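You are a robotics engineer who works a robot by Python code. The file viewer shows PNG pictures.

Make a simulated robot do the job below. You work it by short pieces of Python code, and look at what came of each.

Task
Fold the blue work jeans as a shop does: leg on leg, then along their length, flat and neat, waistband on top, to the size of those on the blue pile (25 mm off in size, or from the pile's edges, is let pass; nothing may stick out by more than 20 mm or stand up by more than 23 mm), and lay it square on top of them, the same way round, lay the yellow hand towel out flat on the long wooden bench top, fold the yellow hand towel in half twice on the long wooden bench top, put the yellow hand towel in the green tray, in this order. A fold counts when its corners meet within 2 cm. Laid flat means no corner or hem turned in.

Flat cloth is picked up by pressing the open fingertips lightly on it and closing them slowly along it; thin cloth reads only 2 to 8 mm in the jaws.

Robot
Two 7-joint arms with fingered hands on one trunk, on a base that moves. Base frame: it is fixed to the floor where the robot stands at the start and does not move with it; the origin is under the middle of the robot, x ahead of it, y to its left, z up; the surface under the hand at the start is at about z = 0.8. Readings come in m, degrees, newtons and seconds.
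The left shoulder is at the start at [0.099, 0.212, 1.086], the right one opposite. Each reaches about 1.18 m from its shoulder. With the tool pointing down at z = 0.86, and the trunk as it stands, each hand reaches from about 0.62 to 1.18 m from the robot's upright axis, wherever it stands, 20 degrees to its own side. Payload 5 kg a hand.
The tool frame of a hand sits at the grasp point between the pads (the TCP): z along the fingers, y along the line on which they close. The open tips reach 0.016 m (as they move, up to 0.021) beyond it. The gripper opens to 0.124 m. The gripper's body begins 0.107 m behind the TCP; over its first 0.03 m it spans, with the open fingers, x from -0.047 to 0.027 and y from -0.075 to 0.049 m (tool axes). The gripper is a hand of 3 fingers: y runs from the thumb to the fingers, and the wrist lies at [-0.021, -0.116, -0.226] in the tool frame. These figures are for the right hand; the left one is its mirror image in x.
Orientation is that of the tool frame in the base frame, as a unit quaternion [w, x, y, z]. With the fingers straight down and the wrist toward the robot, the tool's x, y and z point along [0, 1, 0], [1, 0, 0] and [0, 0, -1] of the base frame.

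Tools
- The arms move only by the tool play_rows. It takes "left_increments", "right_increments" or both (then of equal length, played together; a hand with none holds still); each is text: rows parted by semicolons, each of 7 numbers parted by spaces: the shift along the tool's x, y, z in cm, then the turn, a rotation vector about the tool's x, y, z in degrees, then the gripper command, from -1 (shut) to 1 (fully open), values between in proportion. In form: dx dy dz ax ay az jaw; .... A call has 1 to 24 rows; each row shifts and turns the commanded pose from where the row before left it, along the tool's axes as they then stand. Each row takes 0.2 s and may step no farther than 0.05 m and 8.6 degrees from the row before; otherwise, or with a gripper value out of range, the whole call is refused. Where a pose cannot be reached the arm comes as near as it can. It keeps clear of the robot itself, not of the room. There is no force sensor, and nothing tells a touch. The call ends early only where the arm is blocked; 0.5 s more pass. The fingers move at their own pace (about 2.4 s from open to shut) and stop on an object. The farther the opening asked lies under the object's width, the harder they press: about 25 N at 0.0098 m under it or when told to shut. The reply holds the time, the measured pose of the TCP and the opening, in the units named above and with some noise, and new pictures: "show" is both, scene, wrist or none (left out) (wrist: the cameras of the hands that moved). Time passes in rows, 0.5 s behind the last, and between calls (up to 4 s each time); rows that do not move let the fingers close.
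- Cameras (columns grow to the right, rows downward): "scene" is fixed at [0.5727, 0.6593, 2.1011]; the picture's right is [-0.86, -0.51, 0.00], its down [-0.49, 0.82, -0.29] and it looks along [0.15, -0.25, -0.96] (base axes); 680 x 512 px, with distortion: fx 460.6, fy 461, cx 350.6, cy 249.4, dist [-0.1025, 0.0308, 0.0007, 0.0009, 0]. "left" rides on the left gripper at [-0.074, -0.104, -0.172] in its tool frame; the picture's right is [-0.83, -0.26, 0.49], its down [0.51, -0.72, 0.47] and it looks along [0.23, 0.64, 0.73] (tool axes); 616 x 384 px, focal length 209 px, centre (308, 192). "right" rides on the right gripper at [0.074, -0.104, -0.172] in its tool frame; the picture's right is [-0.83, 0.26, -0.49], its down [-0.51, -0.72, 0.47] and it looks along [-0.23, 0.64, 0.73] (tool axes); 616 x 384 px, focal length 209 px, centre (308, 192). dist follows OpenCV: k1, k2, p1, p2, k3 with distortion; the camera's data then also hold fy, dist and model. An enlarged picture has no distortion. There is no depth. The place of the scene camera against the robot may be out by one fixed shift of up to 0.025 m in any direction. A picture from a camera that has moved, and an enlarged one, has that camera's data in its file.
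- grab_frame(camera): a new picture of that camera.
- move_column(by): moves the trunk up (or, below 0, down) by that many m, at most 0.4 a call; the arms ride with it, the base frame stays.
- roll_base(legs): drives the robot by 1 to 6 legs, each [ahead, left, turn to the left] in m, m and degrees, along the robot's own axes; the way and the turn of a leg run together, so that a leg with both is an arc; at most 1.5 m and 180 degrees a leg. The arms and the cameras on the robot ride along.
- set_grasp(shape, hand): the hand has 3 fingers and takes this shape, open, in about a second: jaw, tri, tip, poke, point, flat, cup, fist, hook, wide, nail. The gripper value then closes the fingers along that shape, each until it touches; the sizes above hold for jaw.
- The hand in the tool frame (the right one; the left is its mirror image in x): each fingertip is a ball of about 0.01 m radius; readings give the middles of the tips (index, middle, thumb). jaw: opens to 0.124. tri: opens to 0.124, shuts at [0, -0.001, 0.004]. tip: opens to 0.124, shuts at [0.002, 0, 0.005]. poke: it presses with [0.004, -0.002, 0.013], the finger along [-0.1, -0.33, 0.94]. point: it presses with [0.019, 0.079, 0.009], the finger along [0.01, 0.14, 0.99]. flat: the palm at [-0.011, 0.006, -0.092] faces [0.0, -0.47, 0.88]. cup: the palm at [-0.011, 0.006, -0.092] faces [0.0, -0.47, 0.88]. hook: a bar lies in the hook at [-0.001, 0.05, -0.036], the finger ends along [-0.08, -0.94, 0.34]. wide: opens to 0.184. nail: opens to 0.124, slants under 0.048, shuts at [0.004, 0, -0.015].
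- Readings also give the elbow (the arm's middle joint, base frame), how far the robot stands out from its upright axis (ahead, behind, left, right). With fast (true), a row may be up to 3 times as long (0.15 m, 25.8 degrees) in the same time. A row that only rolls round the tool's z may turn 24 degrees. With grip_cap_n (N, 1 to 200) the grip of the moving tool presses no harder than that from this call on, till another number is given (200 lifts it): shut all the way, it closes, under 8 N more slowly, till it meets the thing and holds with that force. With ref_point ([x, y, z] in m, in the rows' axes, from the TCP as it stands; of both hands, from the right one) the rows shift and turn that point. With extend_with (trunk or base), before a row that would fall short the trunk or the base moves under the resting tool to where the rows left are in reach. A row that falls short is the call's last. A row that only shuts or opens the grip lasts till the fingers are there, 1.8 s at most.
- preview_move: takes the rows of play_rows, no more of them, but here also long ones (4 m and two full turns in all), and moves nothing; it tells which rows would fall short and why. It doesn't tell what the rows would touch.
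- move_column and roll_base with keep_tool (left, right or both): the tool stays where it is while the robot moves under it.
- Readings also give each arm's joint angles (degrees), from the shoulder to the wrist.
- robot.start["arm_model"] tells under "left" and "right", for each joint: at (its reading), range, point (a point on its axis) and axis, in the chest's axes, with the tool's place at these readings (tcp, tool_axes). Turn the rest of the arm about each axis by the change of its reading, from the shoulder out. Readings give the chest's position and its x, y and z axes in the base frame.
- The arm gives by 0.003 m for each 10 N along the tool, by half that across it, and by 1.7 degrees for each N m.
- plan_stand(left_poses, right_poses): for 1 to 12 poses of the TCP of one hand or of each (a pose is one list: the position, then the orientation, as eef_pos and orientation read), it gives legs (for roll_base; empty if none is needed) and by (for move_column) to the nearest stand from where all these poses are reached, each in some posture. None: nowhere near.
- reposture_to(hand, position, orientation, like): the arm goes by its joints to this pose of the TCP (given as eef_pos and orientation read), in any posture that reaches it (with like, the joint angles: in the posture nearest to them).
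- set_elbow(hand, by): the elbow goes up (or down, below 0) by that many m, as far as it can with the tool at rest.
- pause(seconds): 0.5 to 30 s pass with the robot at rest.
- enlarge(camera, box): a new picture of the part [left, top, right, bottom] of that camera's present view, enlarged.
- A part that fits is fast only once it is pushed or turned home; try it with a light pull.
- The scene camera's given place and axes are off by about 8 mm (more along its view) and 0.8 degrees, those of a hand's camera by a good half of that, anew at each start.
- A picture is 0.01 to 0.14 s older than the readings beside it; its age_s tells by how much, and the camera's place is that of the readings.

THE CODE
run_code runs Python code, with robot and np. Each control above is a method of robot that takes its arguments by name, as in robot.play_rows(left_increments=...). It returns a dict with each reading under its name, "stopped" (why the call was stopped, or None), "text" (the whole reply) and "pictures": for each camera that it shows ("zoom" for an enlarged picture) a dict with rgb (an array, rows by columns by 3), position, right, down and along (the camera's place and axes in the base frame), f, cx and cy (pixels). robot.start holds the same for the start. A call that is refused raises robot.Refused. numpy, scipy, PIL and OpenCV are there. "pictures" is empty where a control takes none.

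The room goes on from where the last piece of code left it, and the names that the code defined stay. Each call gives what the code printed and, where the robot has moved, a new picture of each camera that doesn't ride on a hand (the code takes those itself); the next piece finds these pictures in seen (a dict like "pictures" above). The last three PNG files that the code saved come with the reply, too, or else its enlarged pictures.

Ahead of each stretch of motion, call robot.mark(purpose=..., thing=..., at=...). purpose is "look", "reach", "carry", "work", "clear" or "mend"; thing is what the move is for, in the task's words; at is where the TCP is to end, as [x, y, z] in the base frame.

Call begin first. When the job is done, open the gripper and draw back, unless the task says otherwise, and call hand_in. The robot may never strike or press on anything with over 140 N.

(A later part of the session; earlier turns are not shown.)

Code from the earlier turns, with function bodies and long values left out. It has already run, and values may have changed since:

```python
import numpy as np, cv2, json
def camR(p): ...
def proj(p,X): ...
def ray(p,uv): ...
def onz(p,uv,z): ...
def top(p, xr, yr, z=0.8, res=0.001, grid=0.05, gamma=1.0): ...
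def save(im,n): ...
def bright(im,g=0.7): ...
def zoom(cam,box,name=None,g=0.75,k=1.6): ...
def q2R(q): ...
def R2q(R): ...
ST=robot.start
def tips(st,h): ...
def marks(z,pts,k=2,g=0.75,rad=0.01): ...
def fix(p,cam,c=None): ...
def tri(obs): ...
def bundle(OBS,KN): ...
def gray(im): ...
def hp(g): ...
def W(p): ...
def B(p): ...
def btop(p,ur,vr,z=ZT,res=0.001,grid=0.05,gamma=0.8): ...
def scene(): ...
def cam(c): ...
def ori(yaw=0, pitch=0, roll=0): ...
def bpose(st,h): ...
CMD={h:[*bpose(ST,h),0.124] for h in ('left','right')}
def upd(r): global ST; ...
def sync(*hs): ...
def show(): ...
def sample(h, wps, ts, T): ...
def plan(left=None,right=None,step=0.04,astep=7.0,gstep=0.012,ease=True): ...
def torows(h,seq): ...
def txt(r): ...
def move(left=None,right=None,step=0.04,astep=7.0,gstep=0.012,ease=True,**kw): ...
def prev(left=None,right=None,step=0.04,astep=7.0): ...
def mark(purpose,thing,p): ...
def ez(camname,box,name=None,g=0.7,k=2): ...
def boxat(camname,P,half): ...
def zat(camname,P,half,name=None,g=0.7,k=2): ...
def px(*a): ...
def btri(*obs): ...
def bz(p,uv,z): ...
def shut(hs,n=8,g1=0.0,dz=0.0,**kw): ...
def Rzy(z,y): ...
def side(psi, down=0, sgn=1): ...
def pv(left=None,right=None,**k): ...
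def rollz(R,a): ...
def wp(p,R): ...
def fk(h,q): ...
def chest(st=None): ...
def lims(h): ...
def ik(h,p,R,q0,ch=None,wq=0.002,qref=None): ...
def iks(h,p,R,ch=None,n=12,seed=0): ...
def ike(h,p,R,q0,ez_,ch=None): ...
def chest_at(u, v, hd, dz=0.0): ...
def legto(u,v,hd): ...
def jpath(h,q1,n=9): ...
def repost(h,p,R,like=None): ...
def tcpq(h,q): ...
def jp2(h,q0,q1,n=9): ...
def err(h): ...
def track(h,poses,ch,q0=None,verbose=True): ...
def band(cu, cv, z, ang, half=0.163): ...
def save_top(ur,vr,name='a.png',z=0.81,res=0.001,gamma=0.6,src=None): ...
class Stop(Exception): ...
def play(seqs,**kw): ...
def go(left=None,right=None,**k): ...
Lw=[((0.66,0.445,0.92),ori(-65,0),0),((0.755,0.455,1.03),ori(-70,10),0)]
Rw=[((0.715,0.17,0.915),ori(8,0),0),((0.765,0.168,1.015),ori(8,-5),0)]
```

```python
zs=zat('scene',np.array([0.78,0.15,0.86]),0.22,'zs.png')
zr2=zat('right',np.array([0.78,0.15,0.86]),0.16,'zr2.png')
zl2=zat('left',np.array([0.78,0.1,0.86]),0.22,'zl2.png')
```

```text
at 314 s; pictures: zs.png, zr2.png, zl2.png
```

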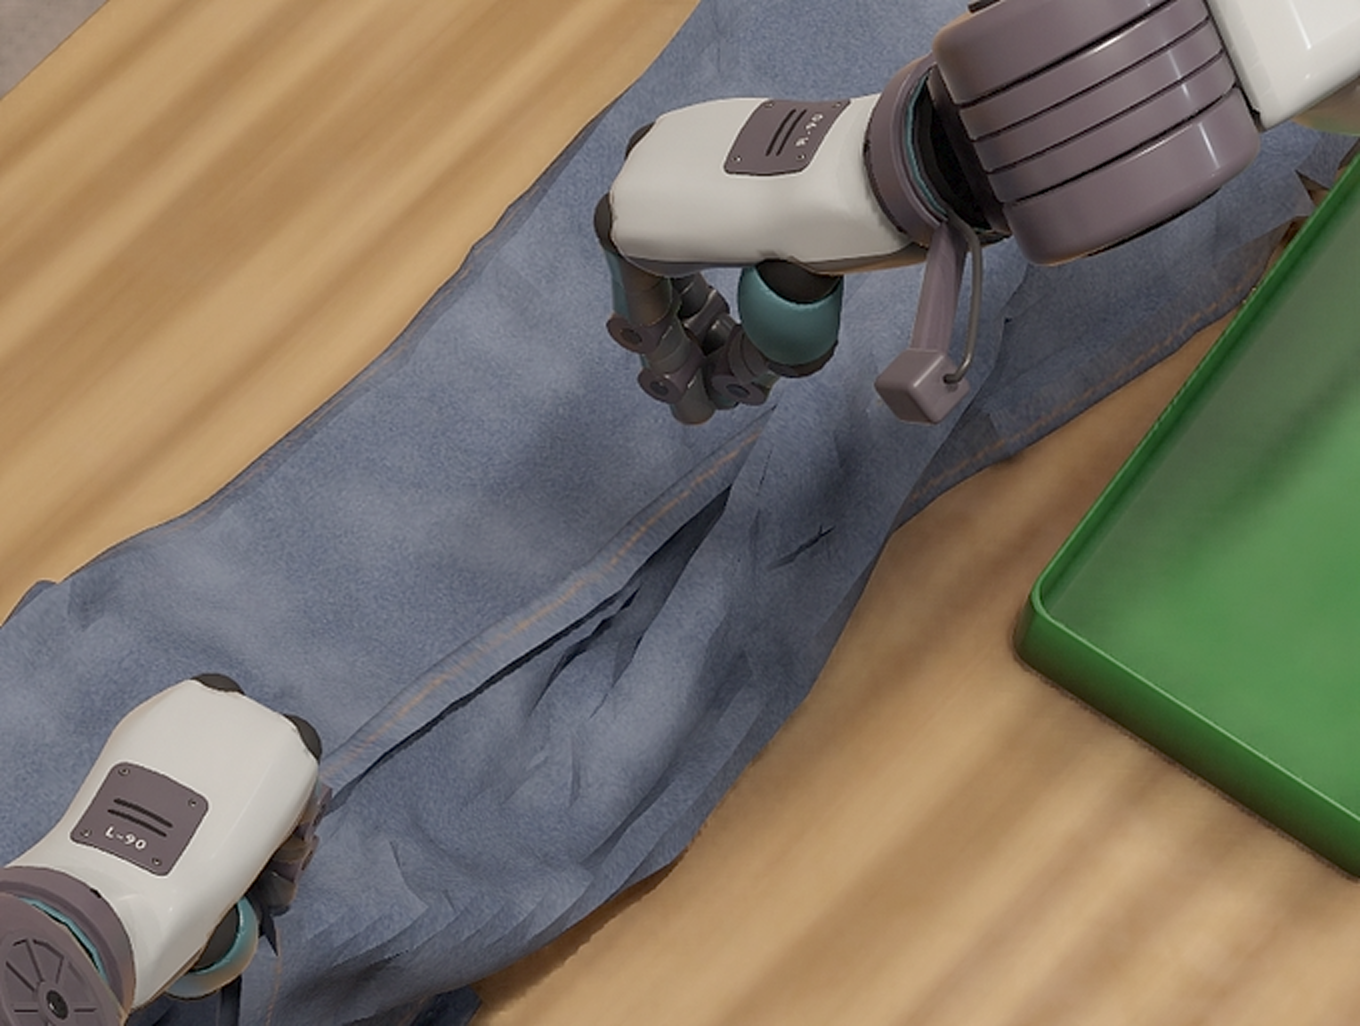

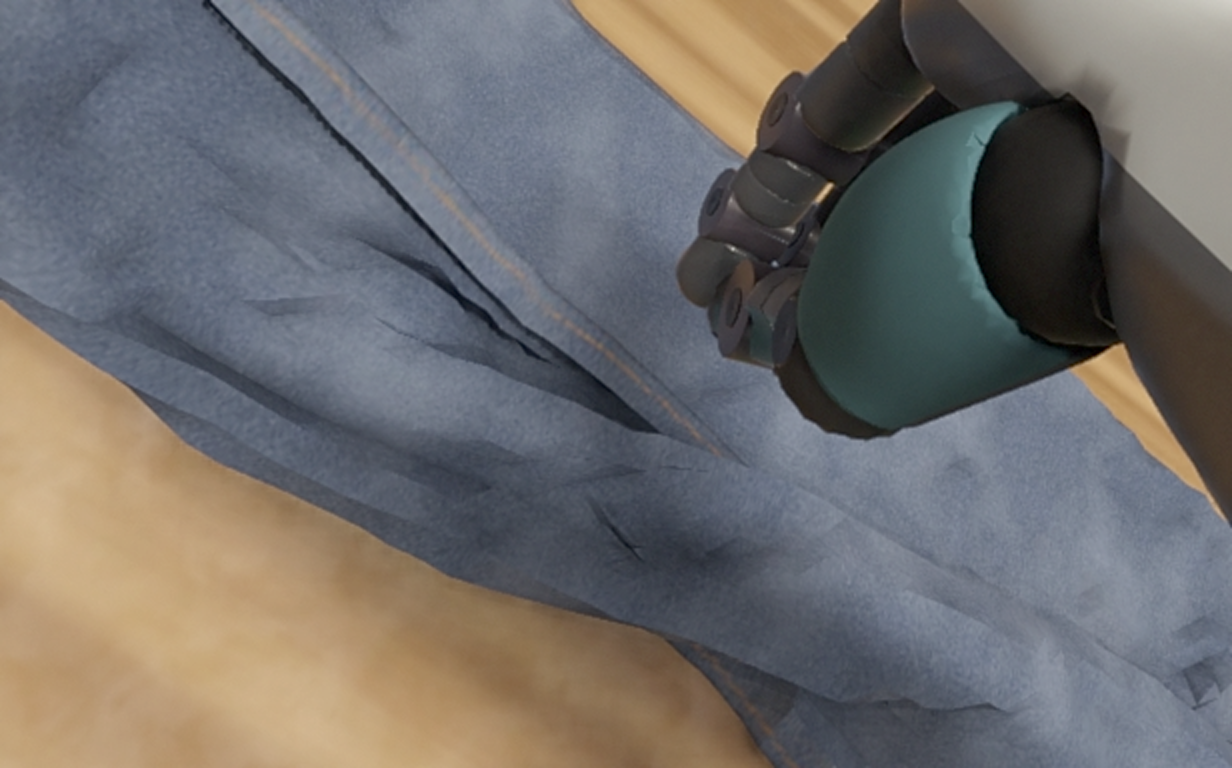

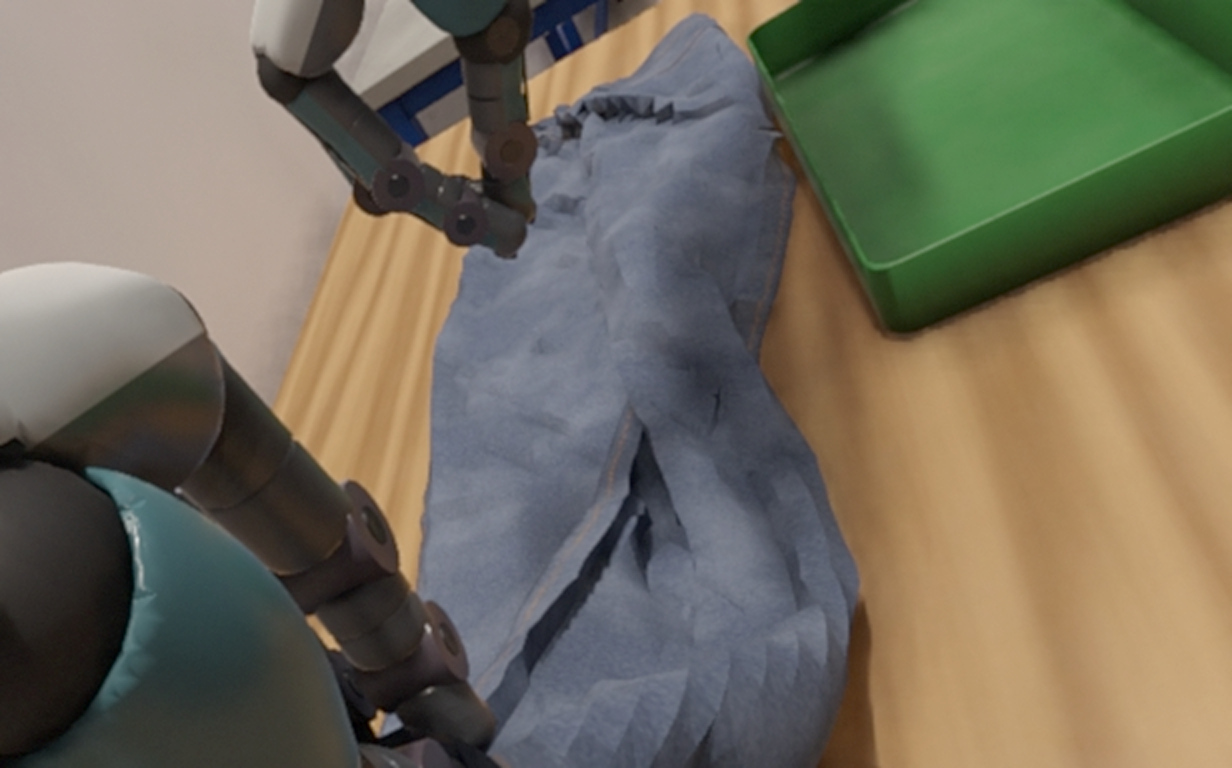

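```python
print(btri((zs,(762,430)),(zr2,(725,458)),(zl2,(630,410))))
print(btri((zs,(603,568)),(zr2,(540,300)),(zl2,(600,505))))
print(btri((zs,(815,538)),(zr2,(620,535)),(zl2,(718,400))))
# seam curve in right picture against seam curve in scene
def curve_match(pa,A,pb,Bp):
    Bp=np.array(Bp,float); t=np.linspace(0,len(Bp)-1,120); Q=np.c_[np.interp(t,range(len(Bp)),Bp[:,0]),np.interp(t,range(len(Bp)),Bp[:,1])]
    out=[]
    for a in A:
        P0=bz(pa,a,0.78); P1=bz(pa,a,1.0); best=None
        for q in Q:
            Q0=bz(pb,q,0.78); Q1=bz(pb,q,1.0)
            d1=P1-P0; d2=Q1-Q0; s=np.linalg.lstsq(np.c_[d1,-d2],Q0-P0,rcond=None)[0]; X=P0+s[0]*d1; Y=Q0+s[1]*d2; e=np.linalg.norm(X-Y)
            if best is None or e<best[0]: best=(e,(X+Y)/2)
        out.append(best[1]); print(a,best[1].round(3),'miss %.4f'%best[0])
    return np.array(out)
sc=[(345,760),(430,690),(520,625),(603,568),(680,497),(762,430)]
S=curve_match(zr2,[(260,8),(340,80),(420,170),(490,250),(540,300),(620,365),(725,458)],zs,sc)
S2=curve_match(zl2,[(525,620),(560,555),(600,505),(618,455)],zs,sc)
```

```text
(array([0.791 , 0.0752, 0.8247]), [array([-5.,  6.]), array([3., 7.]), array([-3., -0.])])
(array([0.7889, 0.1949, 0.8647]), [array([-8.,  6.]), array([5., 3.]), array([ 1., -4.])])
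(array([0.736 , 0.1066, 0.8325]), [array([-6.,  8.]), array([ 5., 10.]), array([-5., -1.])])
(260, 8) [0.782 0.328 0.947] miss 0.0001
(340, 80) [0.769 0.29  0.97 ] miss 0.0000
(420, 170) [0.788 0.264 0.903] miss 0.0000
(490, 250) [0.827 0.223 0.779] miss 0.0000
(540, 300) [0.813 0.19  0.799] miss 0.0000
(620, 365) [0.789 0.152 0.855] miss 0.0001
(725, 458) [0.786 0.087 0.847] miss 0.0002
(525, 620) [0.786 0.327 0.935] miss 0.0003
(560, 555) [0.787 0.27  0.908] miss 0.0002
(600, 505) [0.79  0.197 0.864] miss 0.0000
(618, 455) [0.796 0.118 0.828] miss 0.0001
at 314 s; pictures: none, as the robot has not moved
```

```python
mark('mend','blue work jeans: grip the outer seam of the top leg again',(0.79,0.205,0.843))
go(right=[((0.79,0.205,0.90),ori(5,0),0.045),((0.79,0.205,0.845),ori(5,0),0.045)],step=0.035)
show()
zr=zat('right',CMD['right'][0],0.1,'zr.png'); zl=zat('left',CMD['right'][0],0.12,'zl.png')
```

```text
left p [0.7551 0.4552 1.0295] err [ 0.1  0.2 -0.5] ang 0.3 open 0.0032 q [118.4, 69.4, -80.4, 96.0, 123.7, -63.5, -49.3] elb [0.32 0.77 1.17]
right p [0.7892 0.2035 0.8445] err [-0.8 -1.5 -0.5] ang 0.2 open 0.043 q [111.8, 24.3, -92.1, 102.7, 43.9, -77.2, 79.3] elb [ 0.56 -0.25  1.11]
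base [0.0312 0.1275] -0.1999999999999993 trunk [-0.376, 0.187] t 316.6 stopped None
at 317 s; pictures: scene, zr.png, zl.png
```

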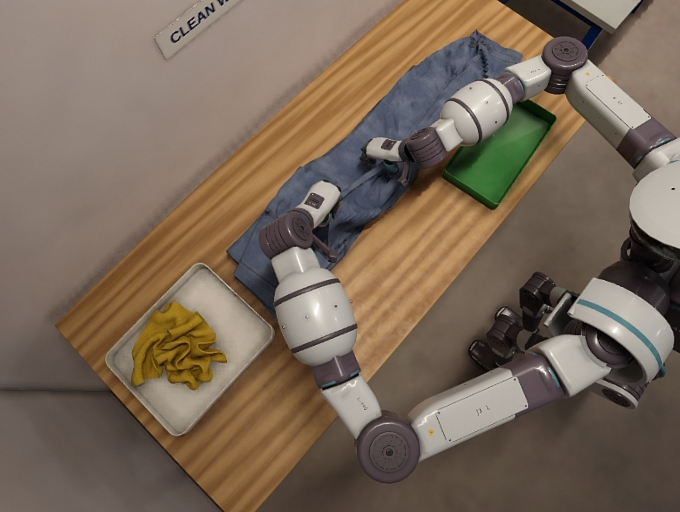

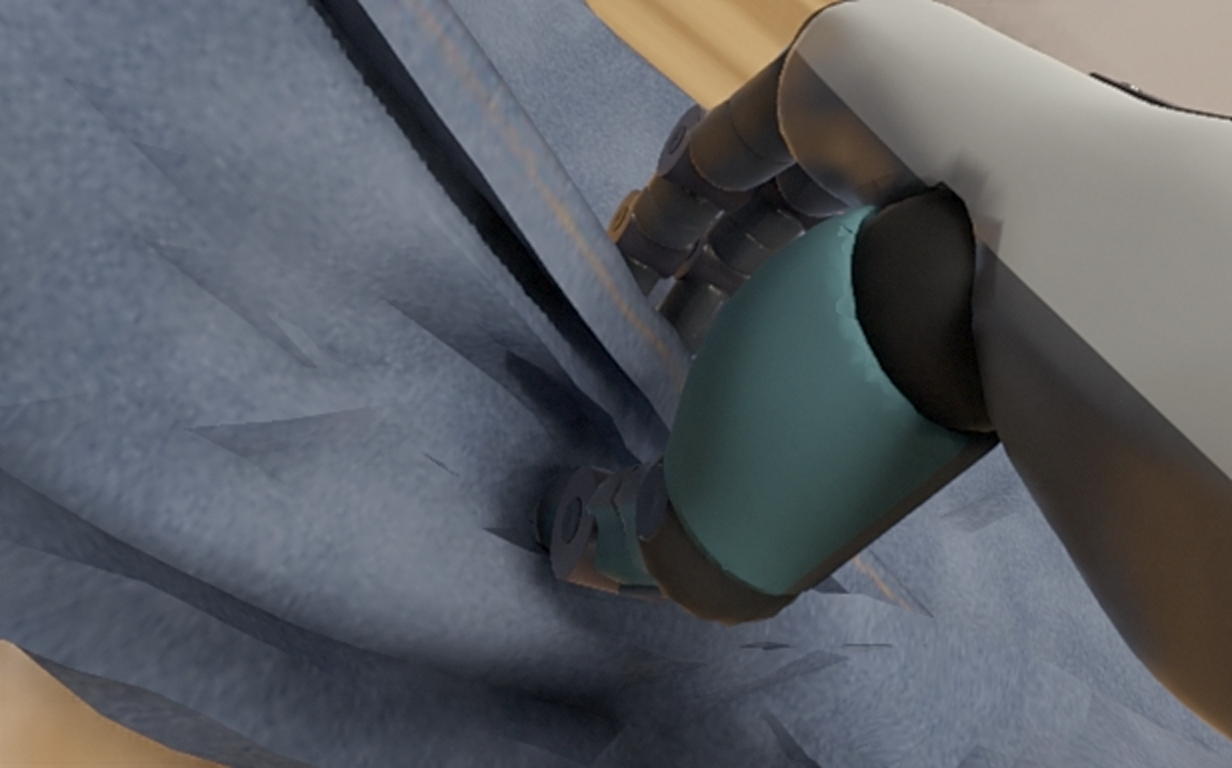

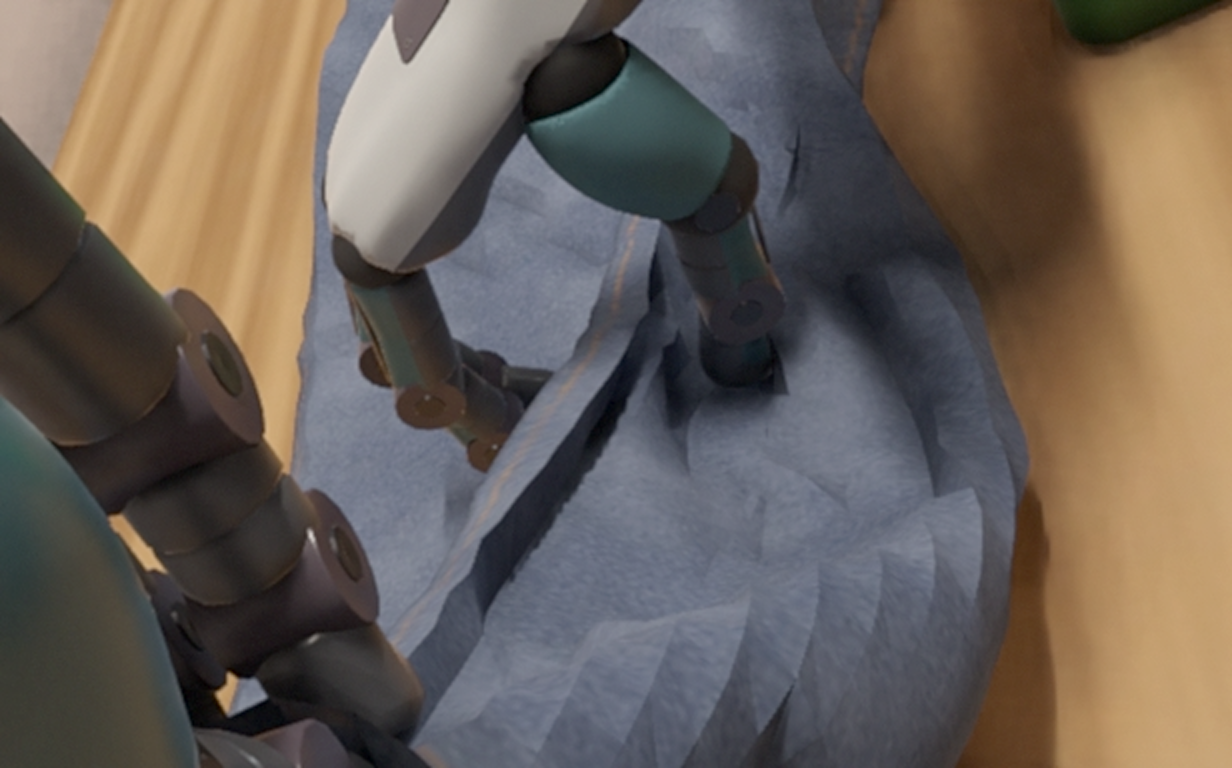

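```python
shut(['right'],5)
print(ST['right_opening'])
mark('work','blue work jeans: leg on leg',(0.80,0.175,0.98))
go(left=[((0.765,0.457,1.03),ori(-70,10),0),((0.785,0.465,1.03),ori(-72,10),0)],right=[((0.797,0.195,0.91),ori(5,0),0),((0.805,0.175,0.975),ori(5,-3),0)],step=0.025)
show()
zl=zat('left',CMD['left'][0],1,'zl.png'); zr=zat('right',CMD['right'][0],1,'zr.png')
save_top((0.4,1.1),(-0.6,0.8),'top.png',0.81)
```

```text
0.0075
left p [0.7863 0.4655 1.0302] err [1.3 0.5 0.2] ang 0.4 open 0.0028 q [117.4, 65.7, -79.4, 89.1, 125.2, -66.7, -54.0] elb [0.34 0.76 1.18]
right p [0.8027 0.1744 0.9749] err [-2.3 -0.6 -0.1] ang 0.3 open 0.0009 q [119.6, 26.9, -85.7, 102.1, 57.4, -82.2, 71.3] elb [ 0.55 -0.27  1.18]
base [0.0312 0.1275] -0.1999999999999993 trunk [-0.376, 0.187] t 322.1 stopped None
at 323 s; pictures: scene, zl.png, zr.png, top.png
```

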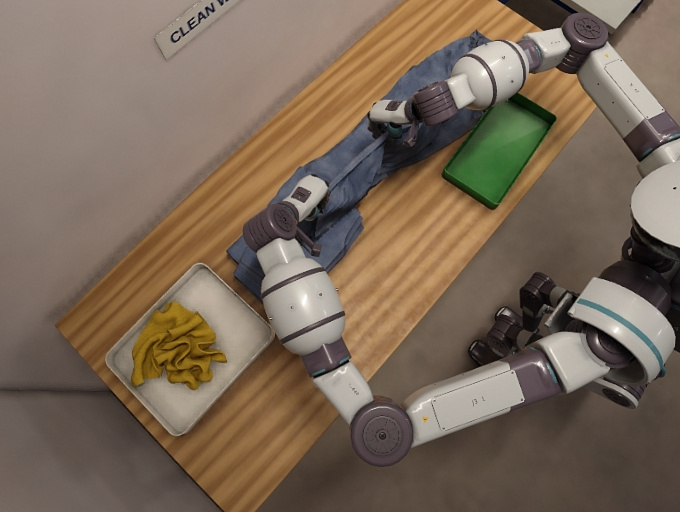

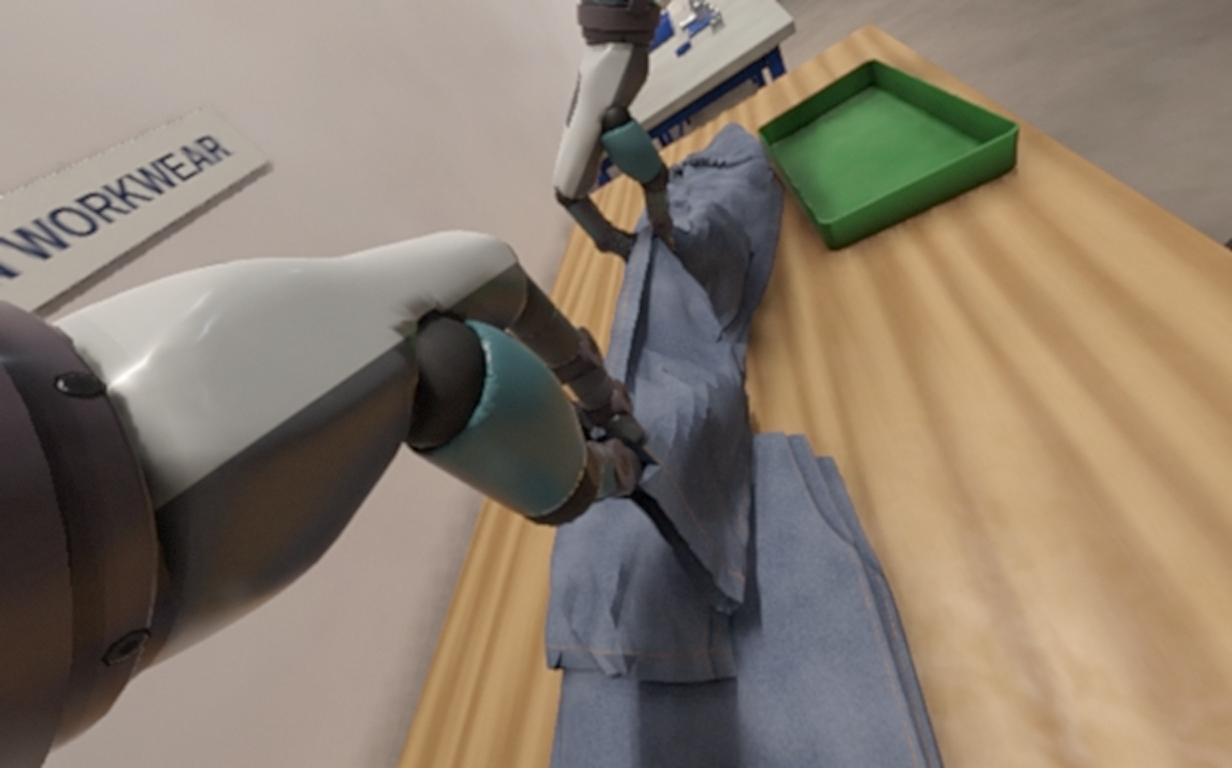

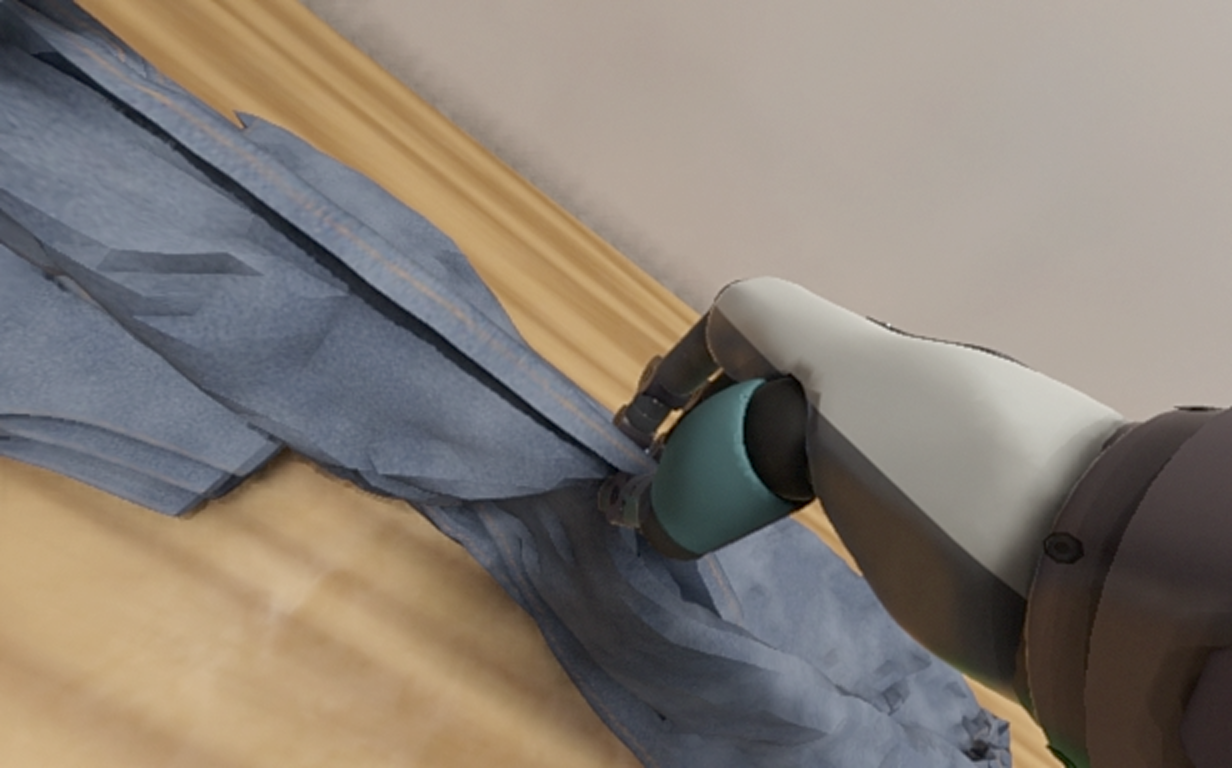

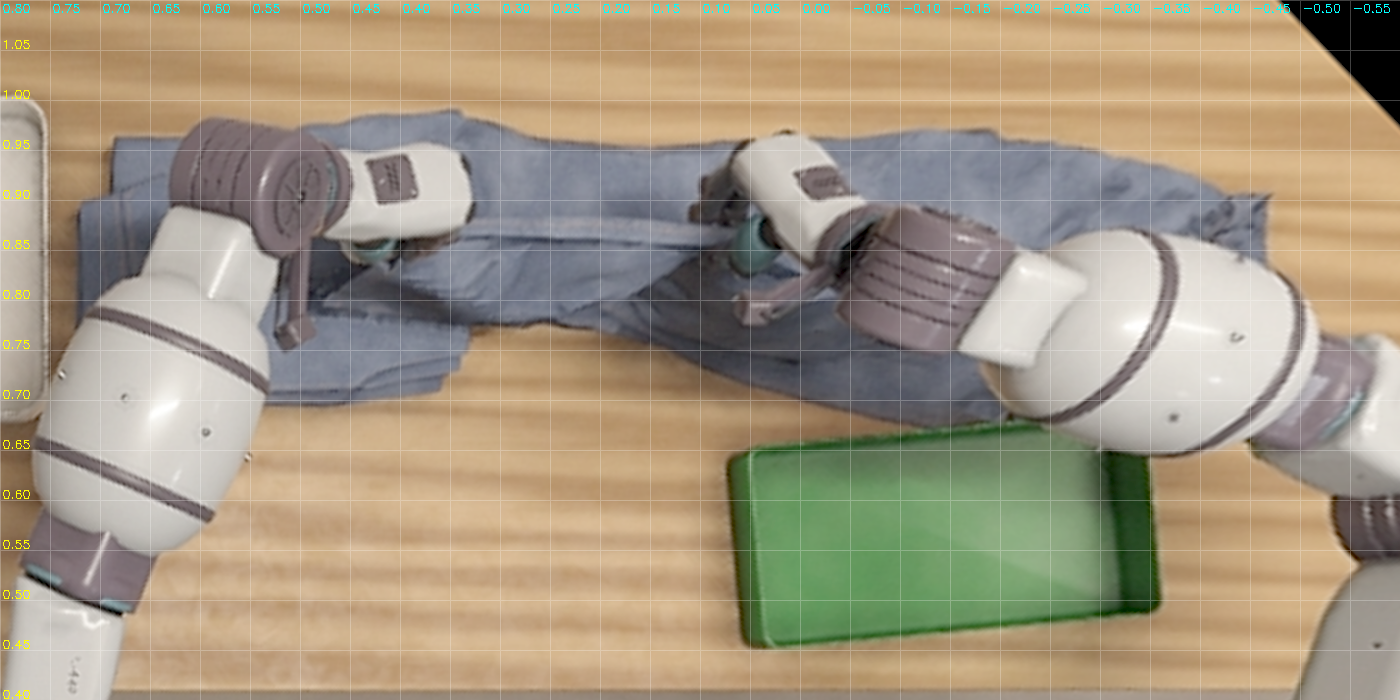

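```python
zs=zat('scene',np.array([0.8,0.2,0.86]),0.33,'zs.png')
zr2=zat('right',np.array([0.78,0.0,0.84]),0.2,'zr2.png')
zl2=zat('left',np.array([0.78,0.3,0.86]),0.22,'zl2.png')
```

```text
at 323 s; pictures: zs.png, zr2.png, zl2.png
```

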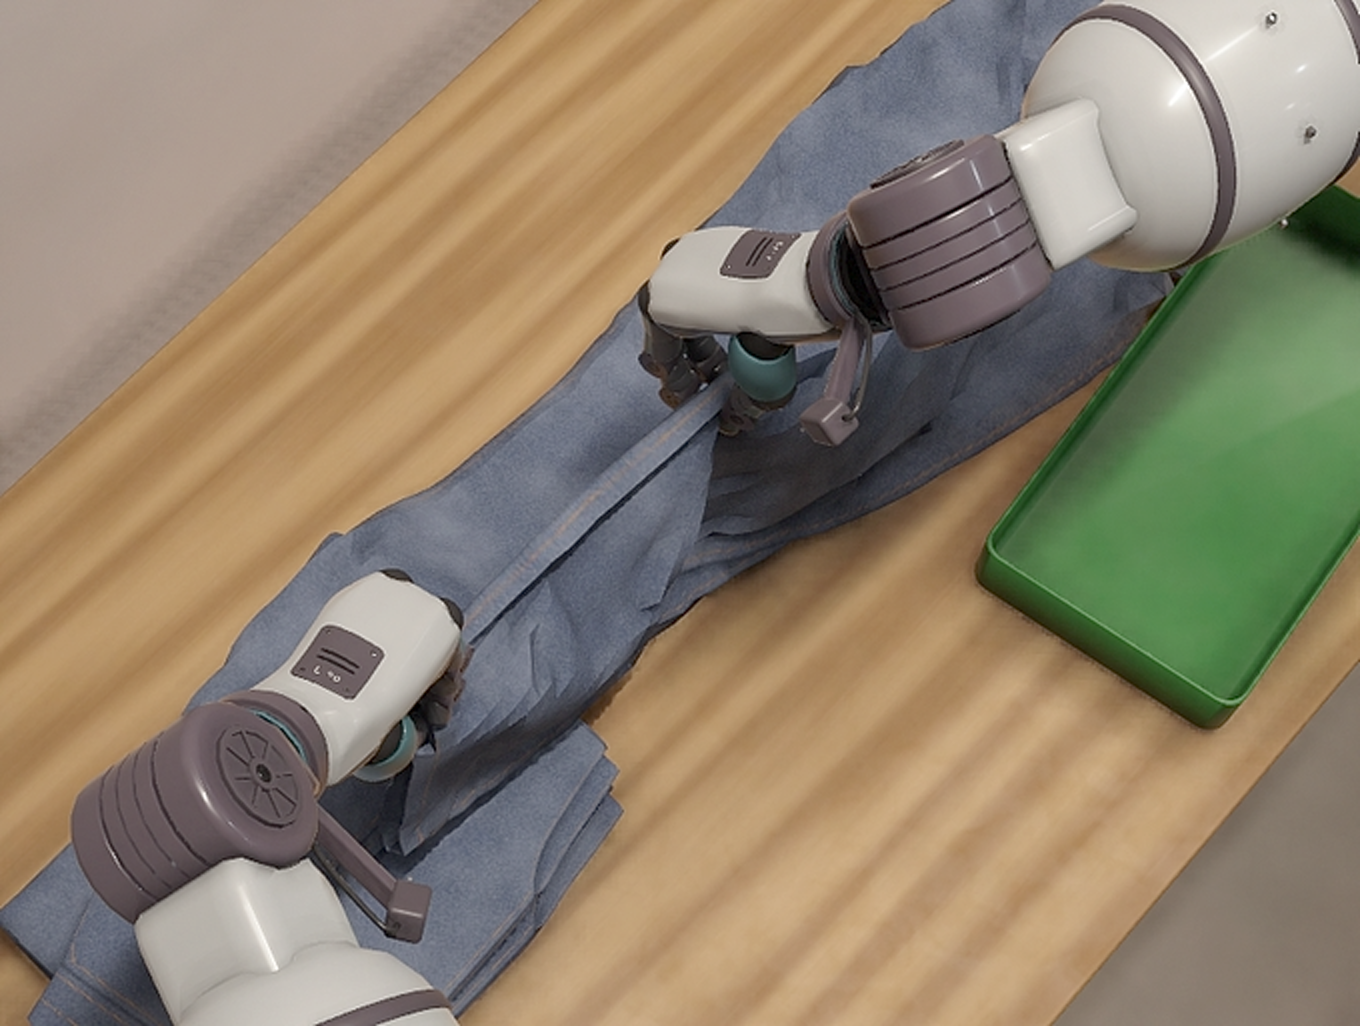

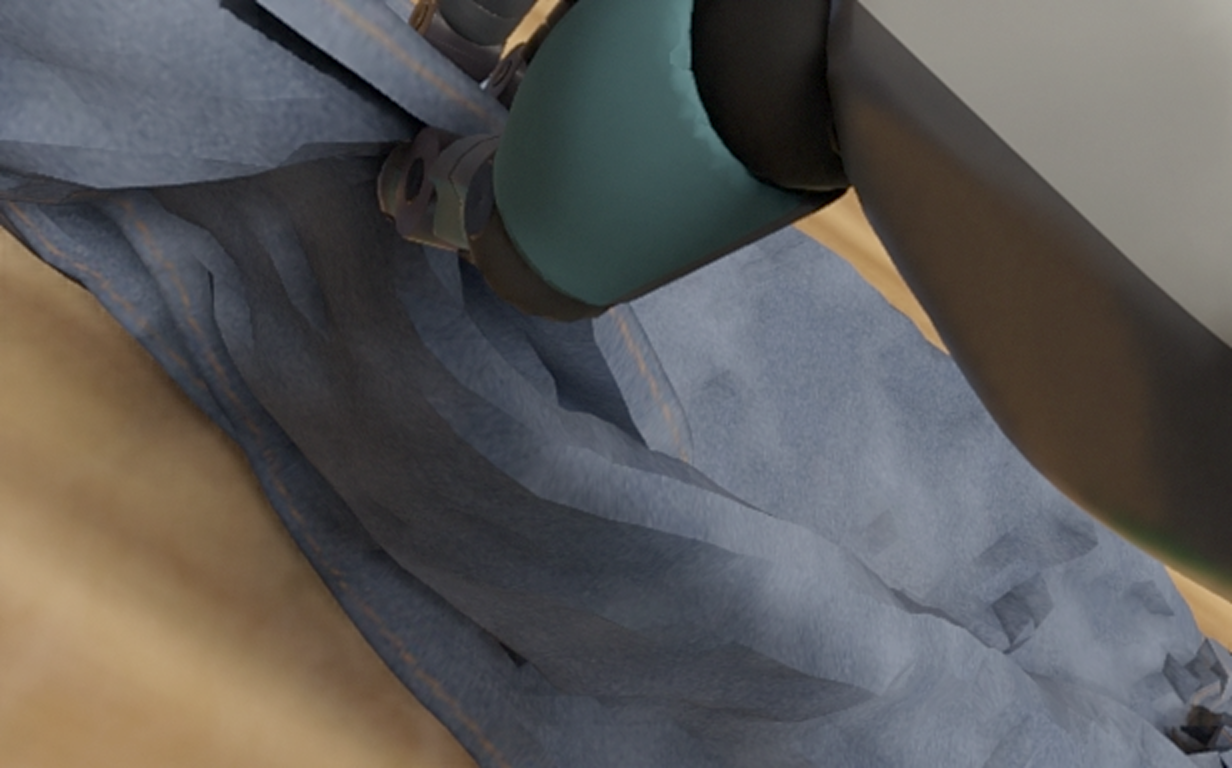

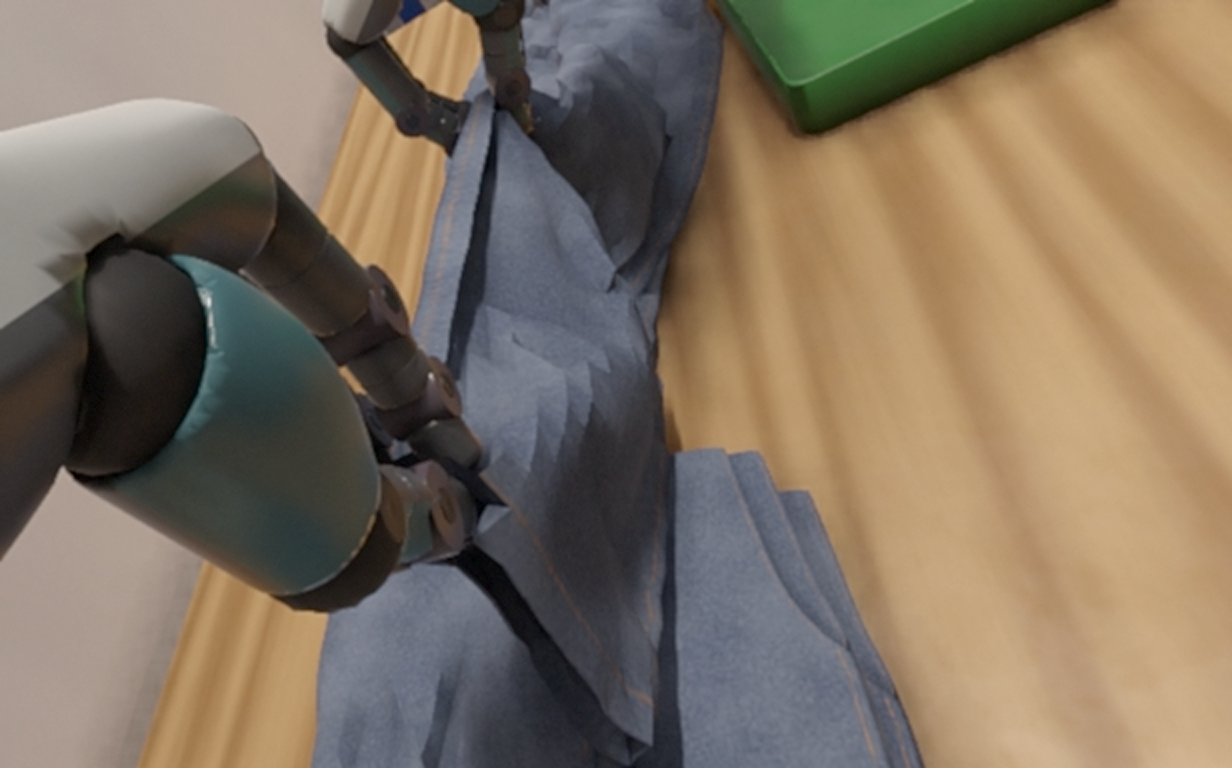

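```python
print(btri((zs,(405,852)),(zl2,(652,745))))
print(btri((zs,(650,607)),(zl2,(615,290))))
Lw=[((0.815,0.487,1.012),ori(-72,12),0),((0.86,0.503,0.985),ori(-70,17),0),((0.905,0.51,0.945),ori(-66,21),0)]
Rw=[((0.84,0.195,0.958),ori(5,-3),0),((0.875,0.208,0.93),ori(5,-5),0),((0.91,0.214,0.895),ori(5,-8),0)]
print(pv(left=Lw+[((0.945,0.512,0.875),ori(-62,25),0)],right=Rw+[((0.94,0.217,0.835),ori(5,-10),0)]))
```

```text
(array([0.784 , 0.4845, 0.8489]), [array([ 0., -0.]), array([-0.,  0.])])
(array([0.7618, 0.2764, 0.9092]), [array([2., 2.]), array([-3.,  1.])])
7 rows: every row is in reach
at 323 s; pictures: scene
```

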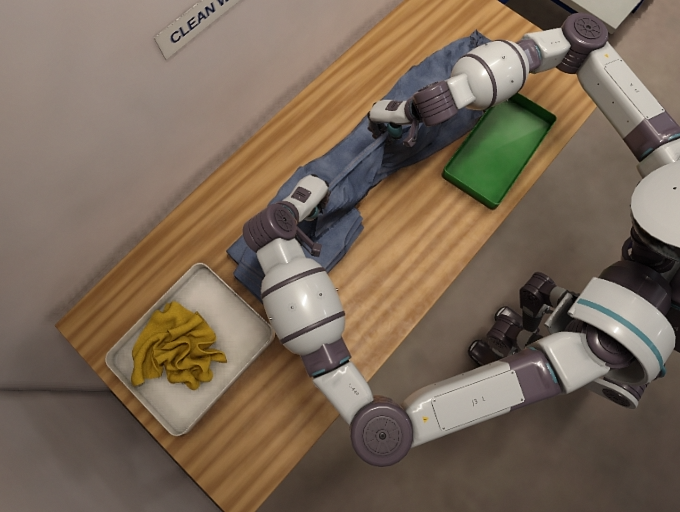

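```python
Lw=[((0.803,0.498,1.025),ori(-74,12),0),((0.85,0.508,0.995),ori(-72,16),0),((0.90,0.512,0.945),ori(-68,21),0)]
Rw=[((0.825,0.203,0.965),ori(5,-3),0),((0.865,0.212,0.935),ori(5,-5),0),((0.905,0.216,0.893),ori(5,-8),0)]
mark('work','blue work jeans: leg on leg',(0.94,0.217,0.835))
go(left=Lw,right=Rw,step=0.025)
show()
zl=zat('left',CMD['left'][0],1,'zl.png'); zr=zat('right',CMD['right'][0],1,'zr.png')
save_top((0.4,1.1),(-0.6,0.8),'top.png',0.81)
```

```text
left p [0.9005 0.5114 0.9444] err [ 0.5 -0.6 -0.6] ang 0.4 open 0.0028 q [107.4, 55.2, -74.4, 62.7, 135.4, -66.3, -73.6] elb [0.41 0.71 1.12]
right p [0.9041 0.2158 0.8933] err [-0.9 -0.2  0.3] ang 0.2 open 0.0009 q [115.5, 15.6, -87.4, 77.2, 59.4, -74.2, 59.7] elb [ 0.58 -0.18  1.14]
base [0.0312 0.1275] -0.1999999999999993 trunk [-0.376, 0.187] t 324.8 stopped None
at 325 s; pictures: scene, zl.png, zr.png, top.png
```

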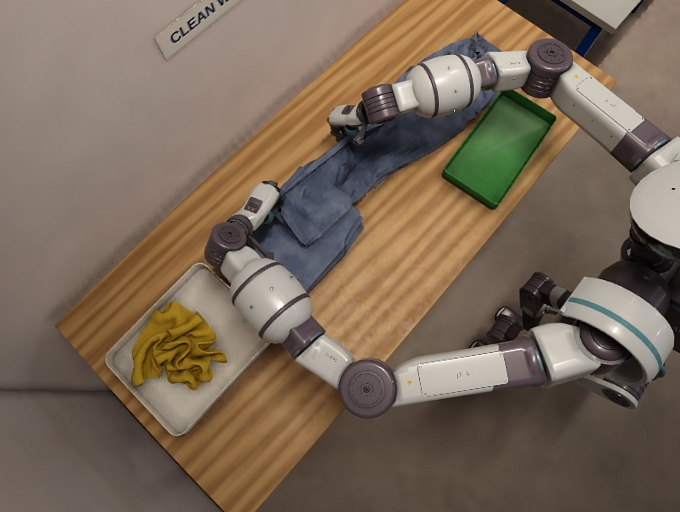

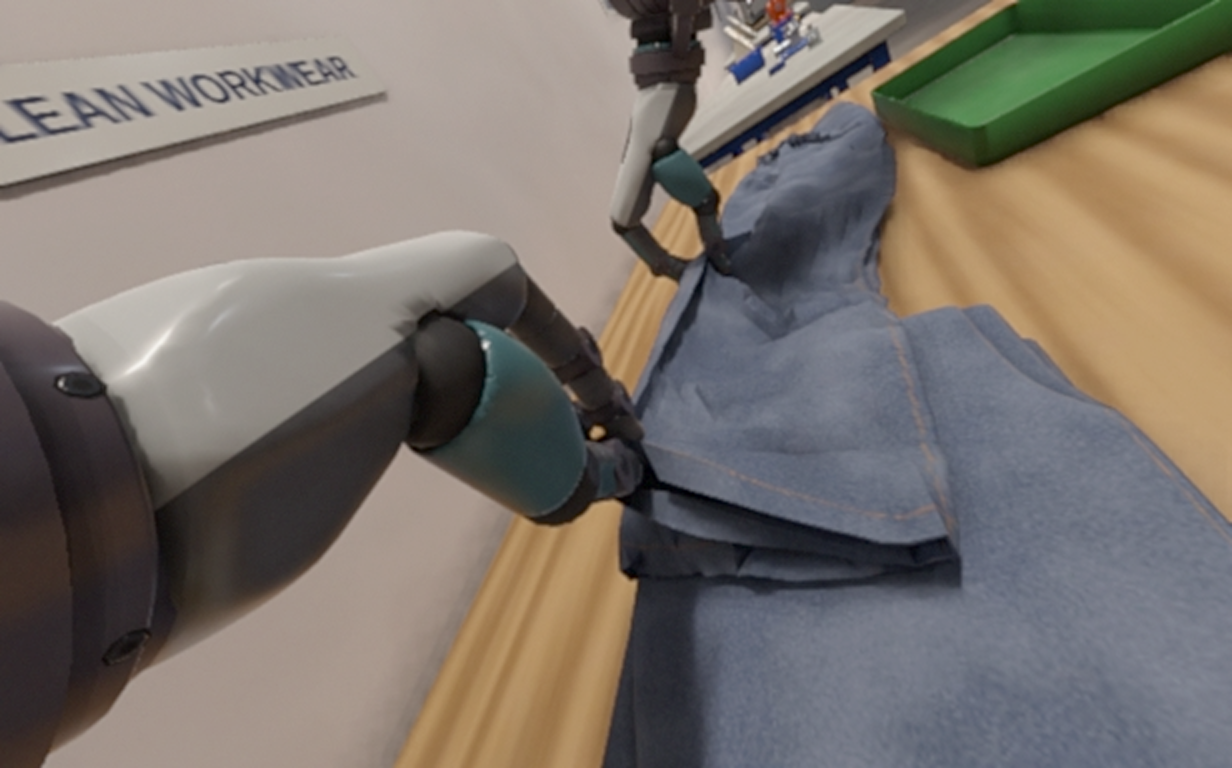

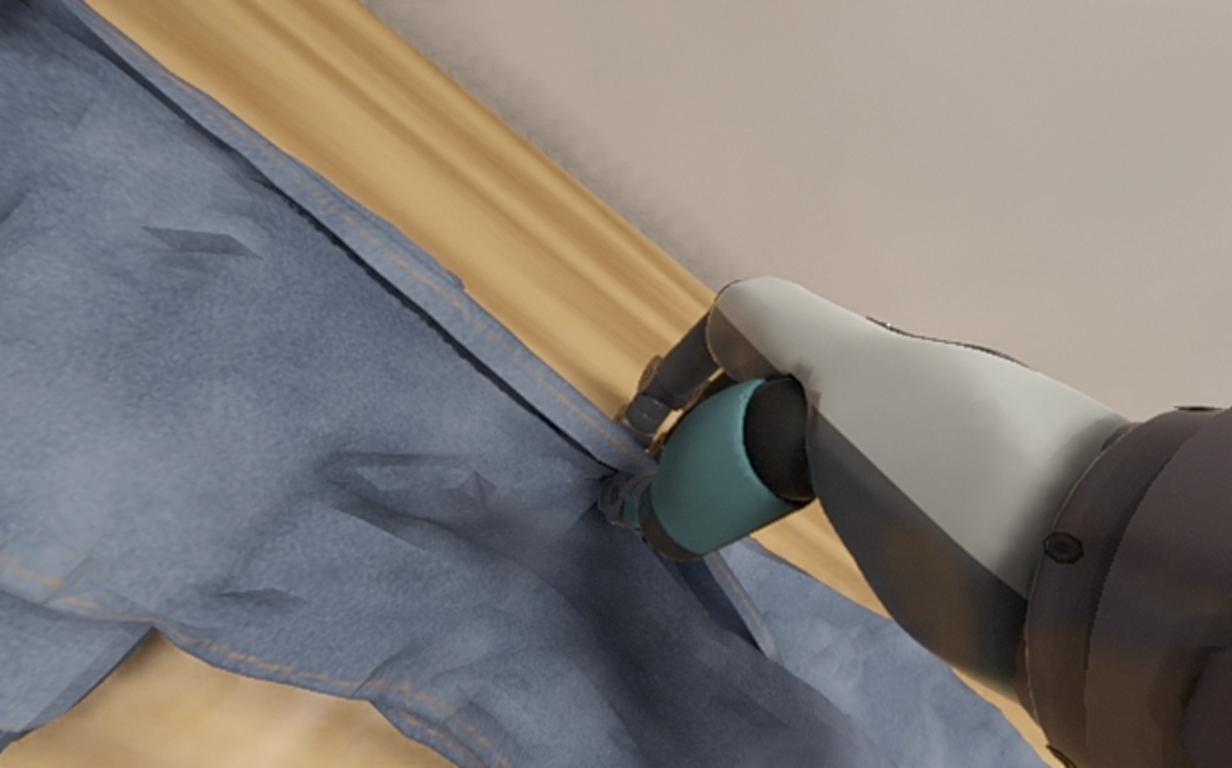

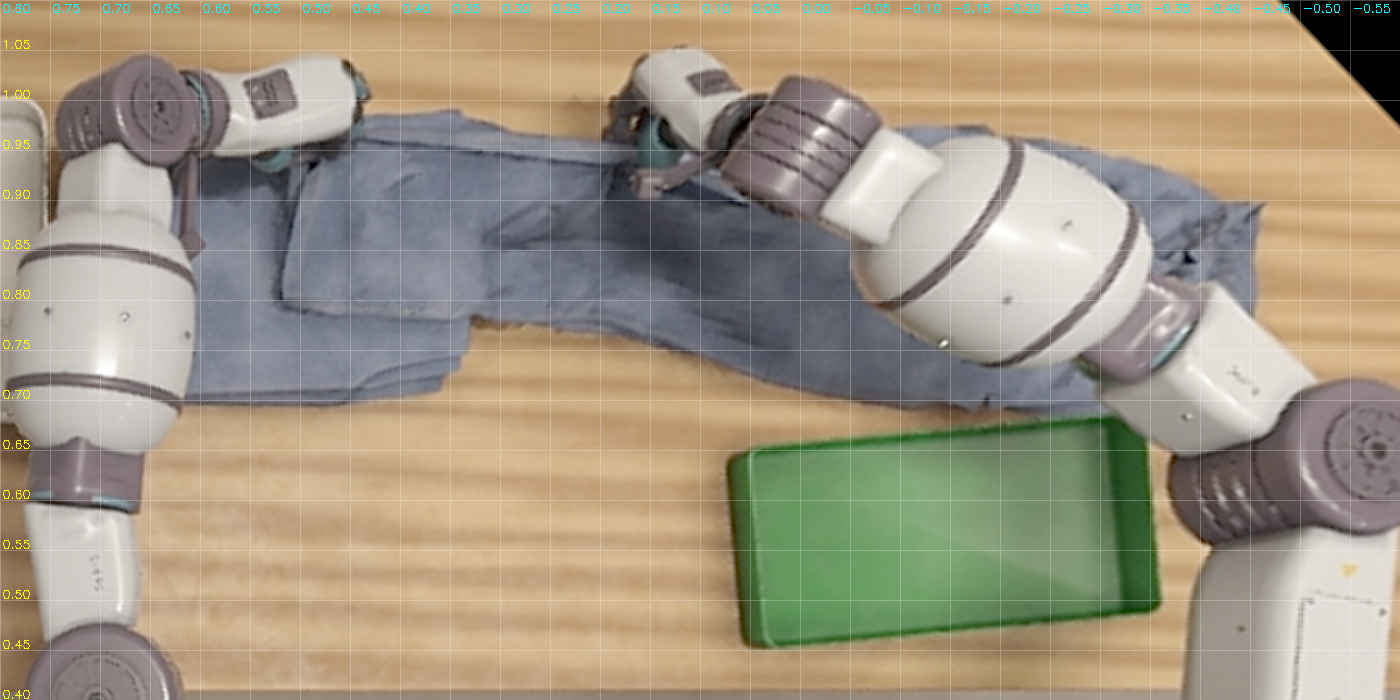

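```python
Lw=[((0.925,0.514,0.912),ori(-67,23),0),((0.942,0.516,0.874),ori(-66,25),0)]
Rw=[((0.925,0.217,0.865),ori(5,-10),0),((0.94,0.218,0.833),ori(5,-12),0)]
go(left=Lw,right=Rw,step=0.025)
show()
zl=zat('left',CMD['left'][0],0.15,'zl.png'); zr=zat('right',CMD['right'][0],1,'zr.png')
save_top((0.6,1.1),(-0.6,0.8),'top.png',0.83)
```

```text
left p [0.9407 0.5165 0.876 ] err [-1.3  0.5  2. ] ang 0.2 open 0.0029 q [102.2, 48.4, -72.7, 49.3, 140.5, -66.3, -83.7] elb [0.44 0.67 1.08]
right p [0.9385 0.218  0.8348] err [-1.5  0.   1.8] ang 0.3 open 0.0009 q [112.3, 10.4, -88.2, 63.6, 62.3, -70.2, 52.4] elb [ 0.58 -0.14  1.11]
base [0.0311 0.1274] -0.1999999999999993 trunk [-0.376, 0.187] t 326.6 stopped None
at 327 s; pictures: scene, zl.png, zr.png, top.png
```

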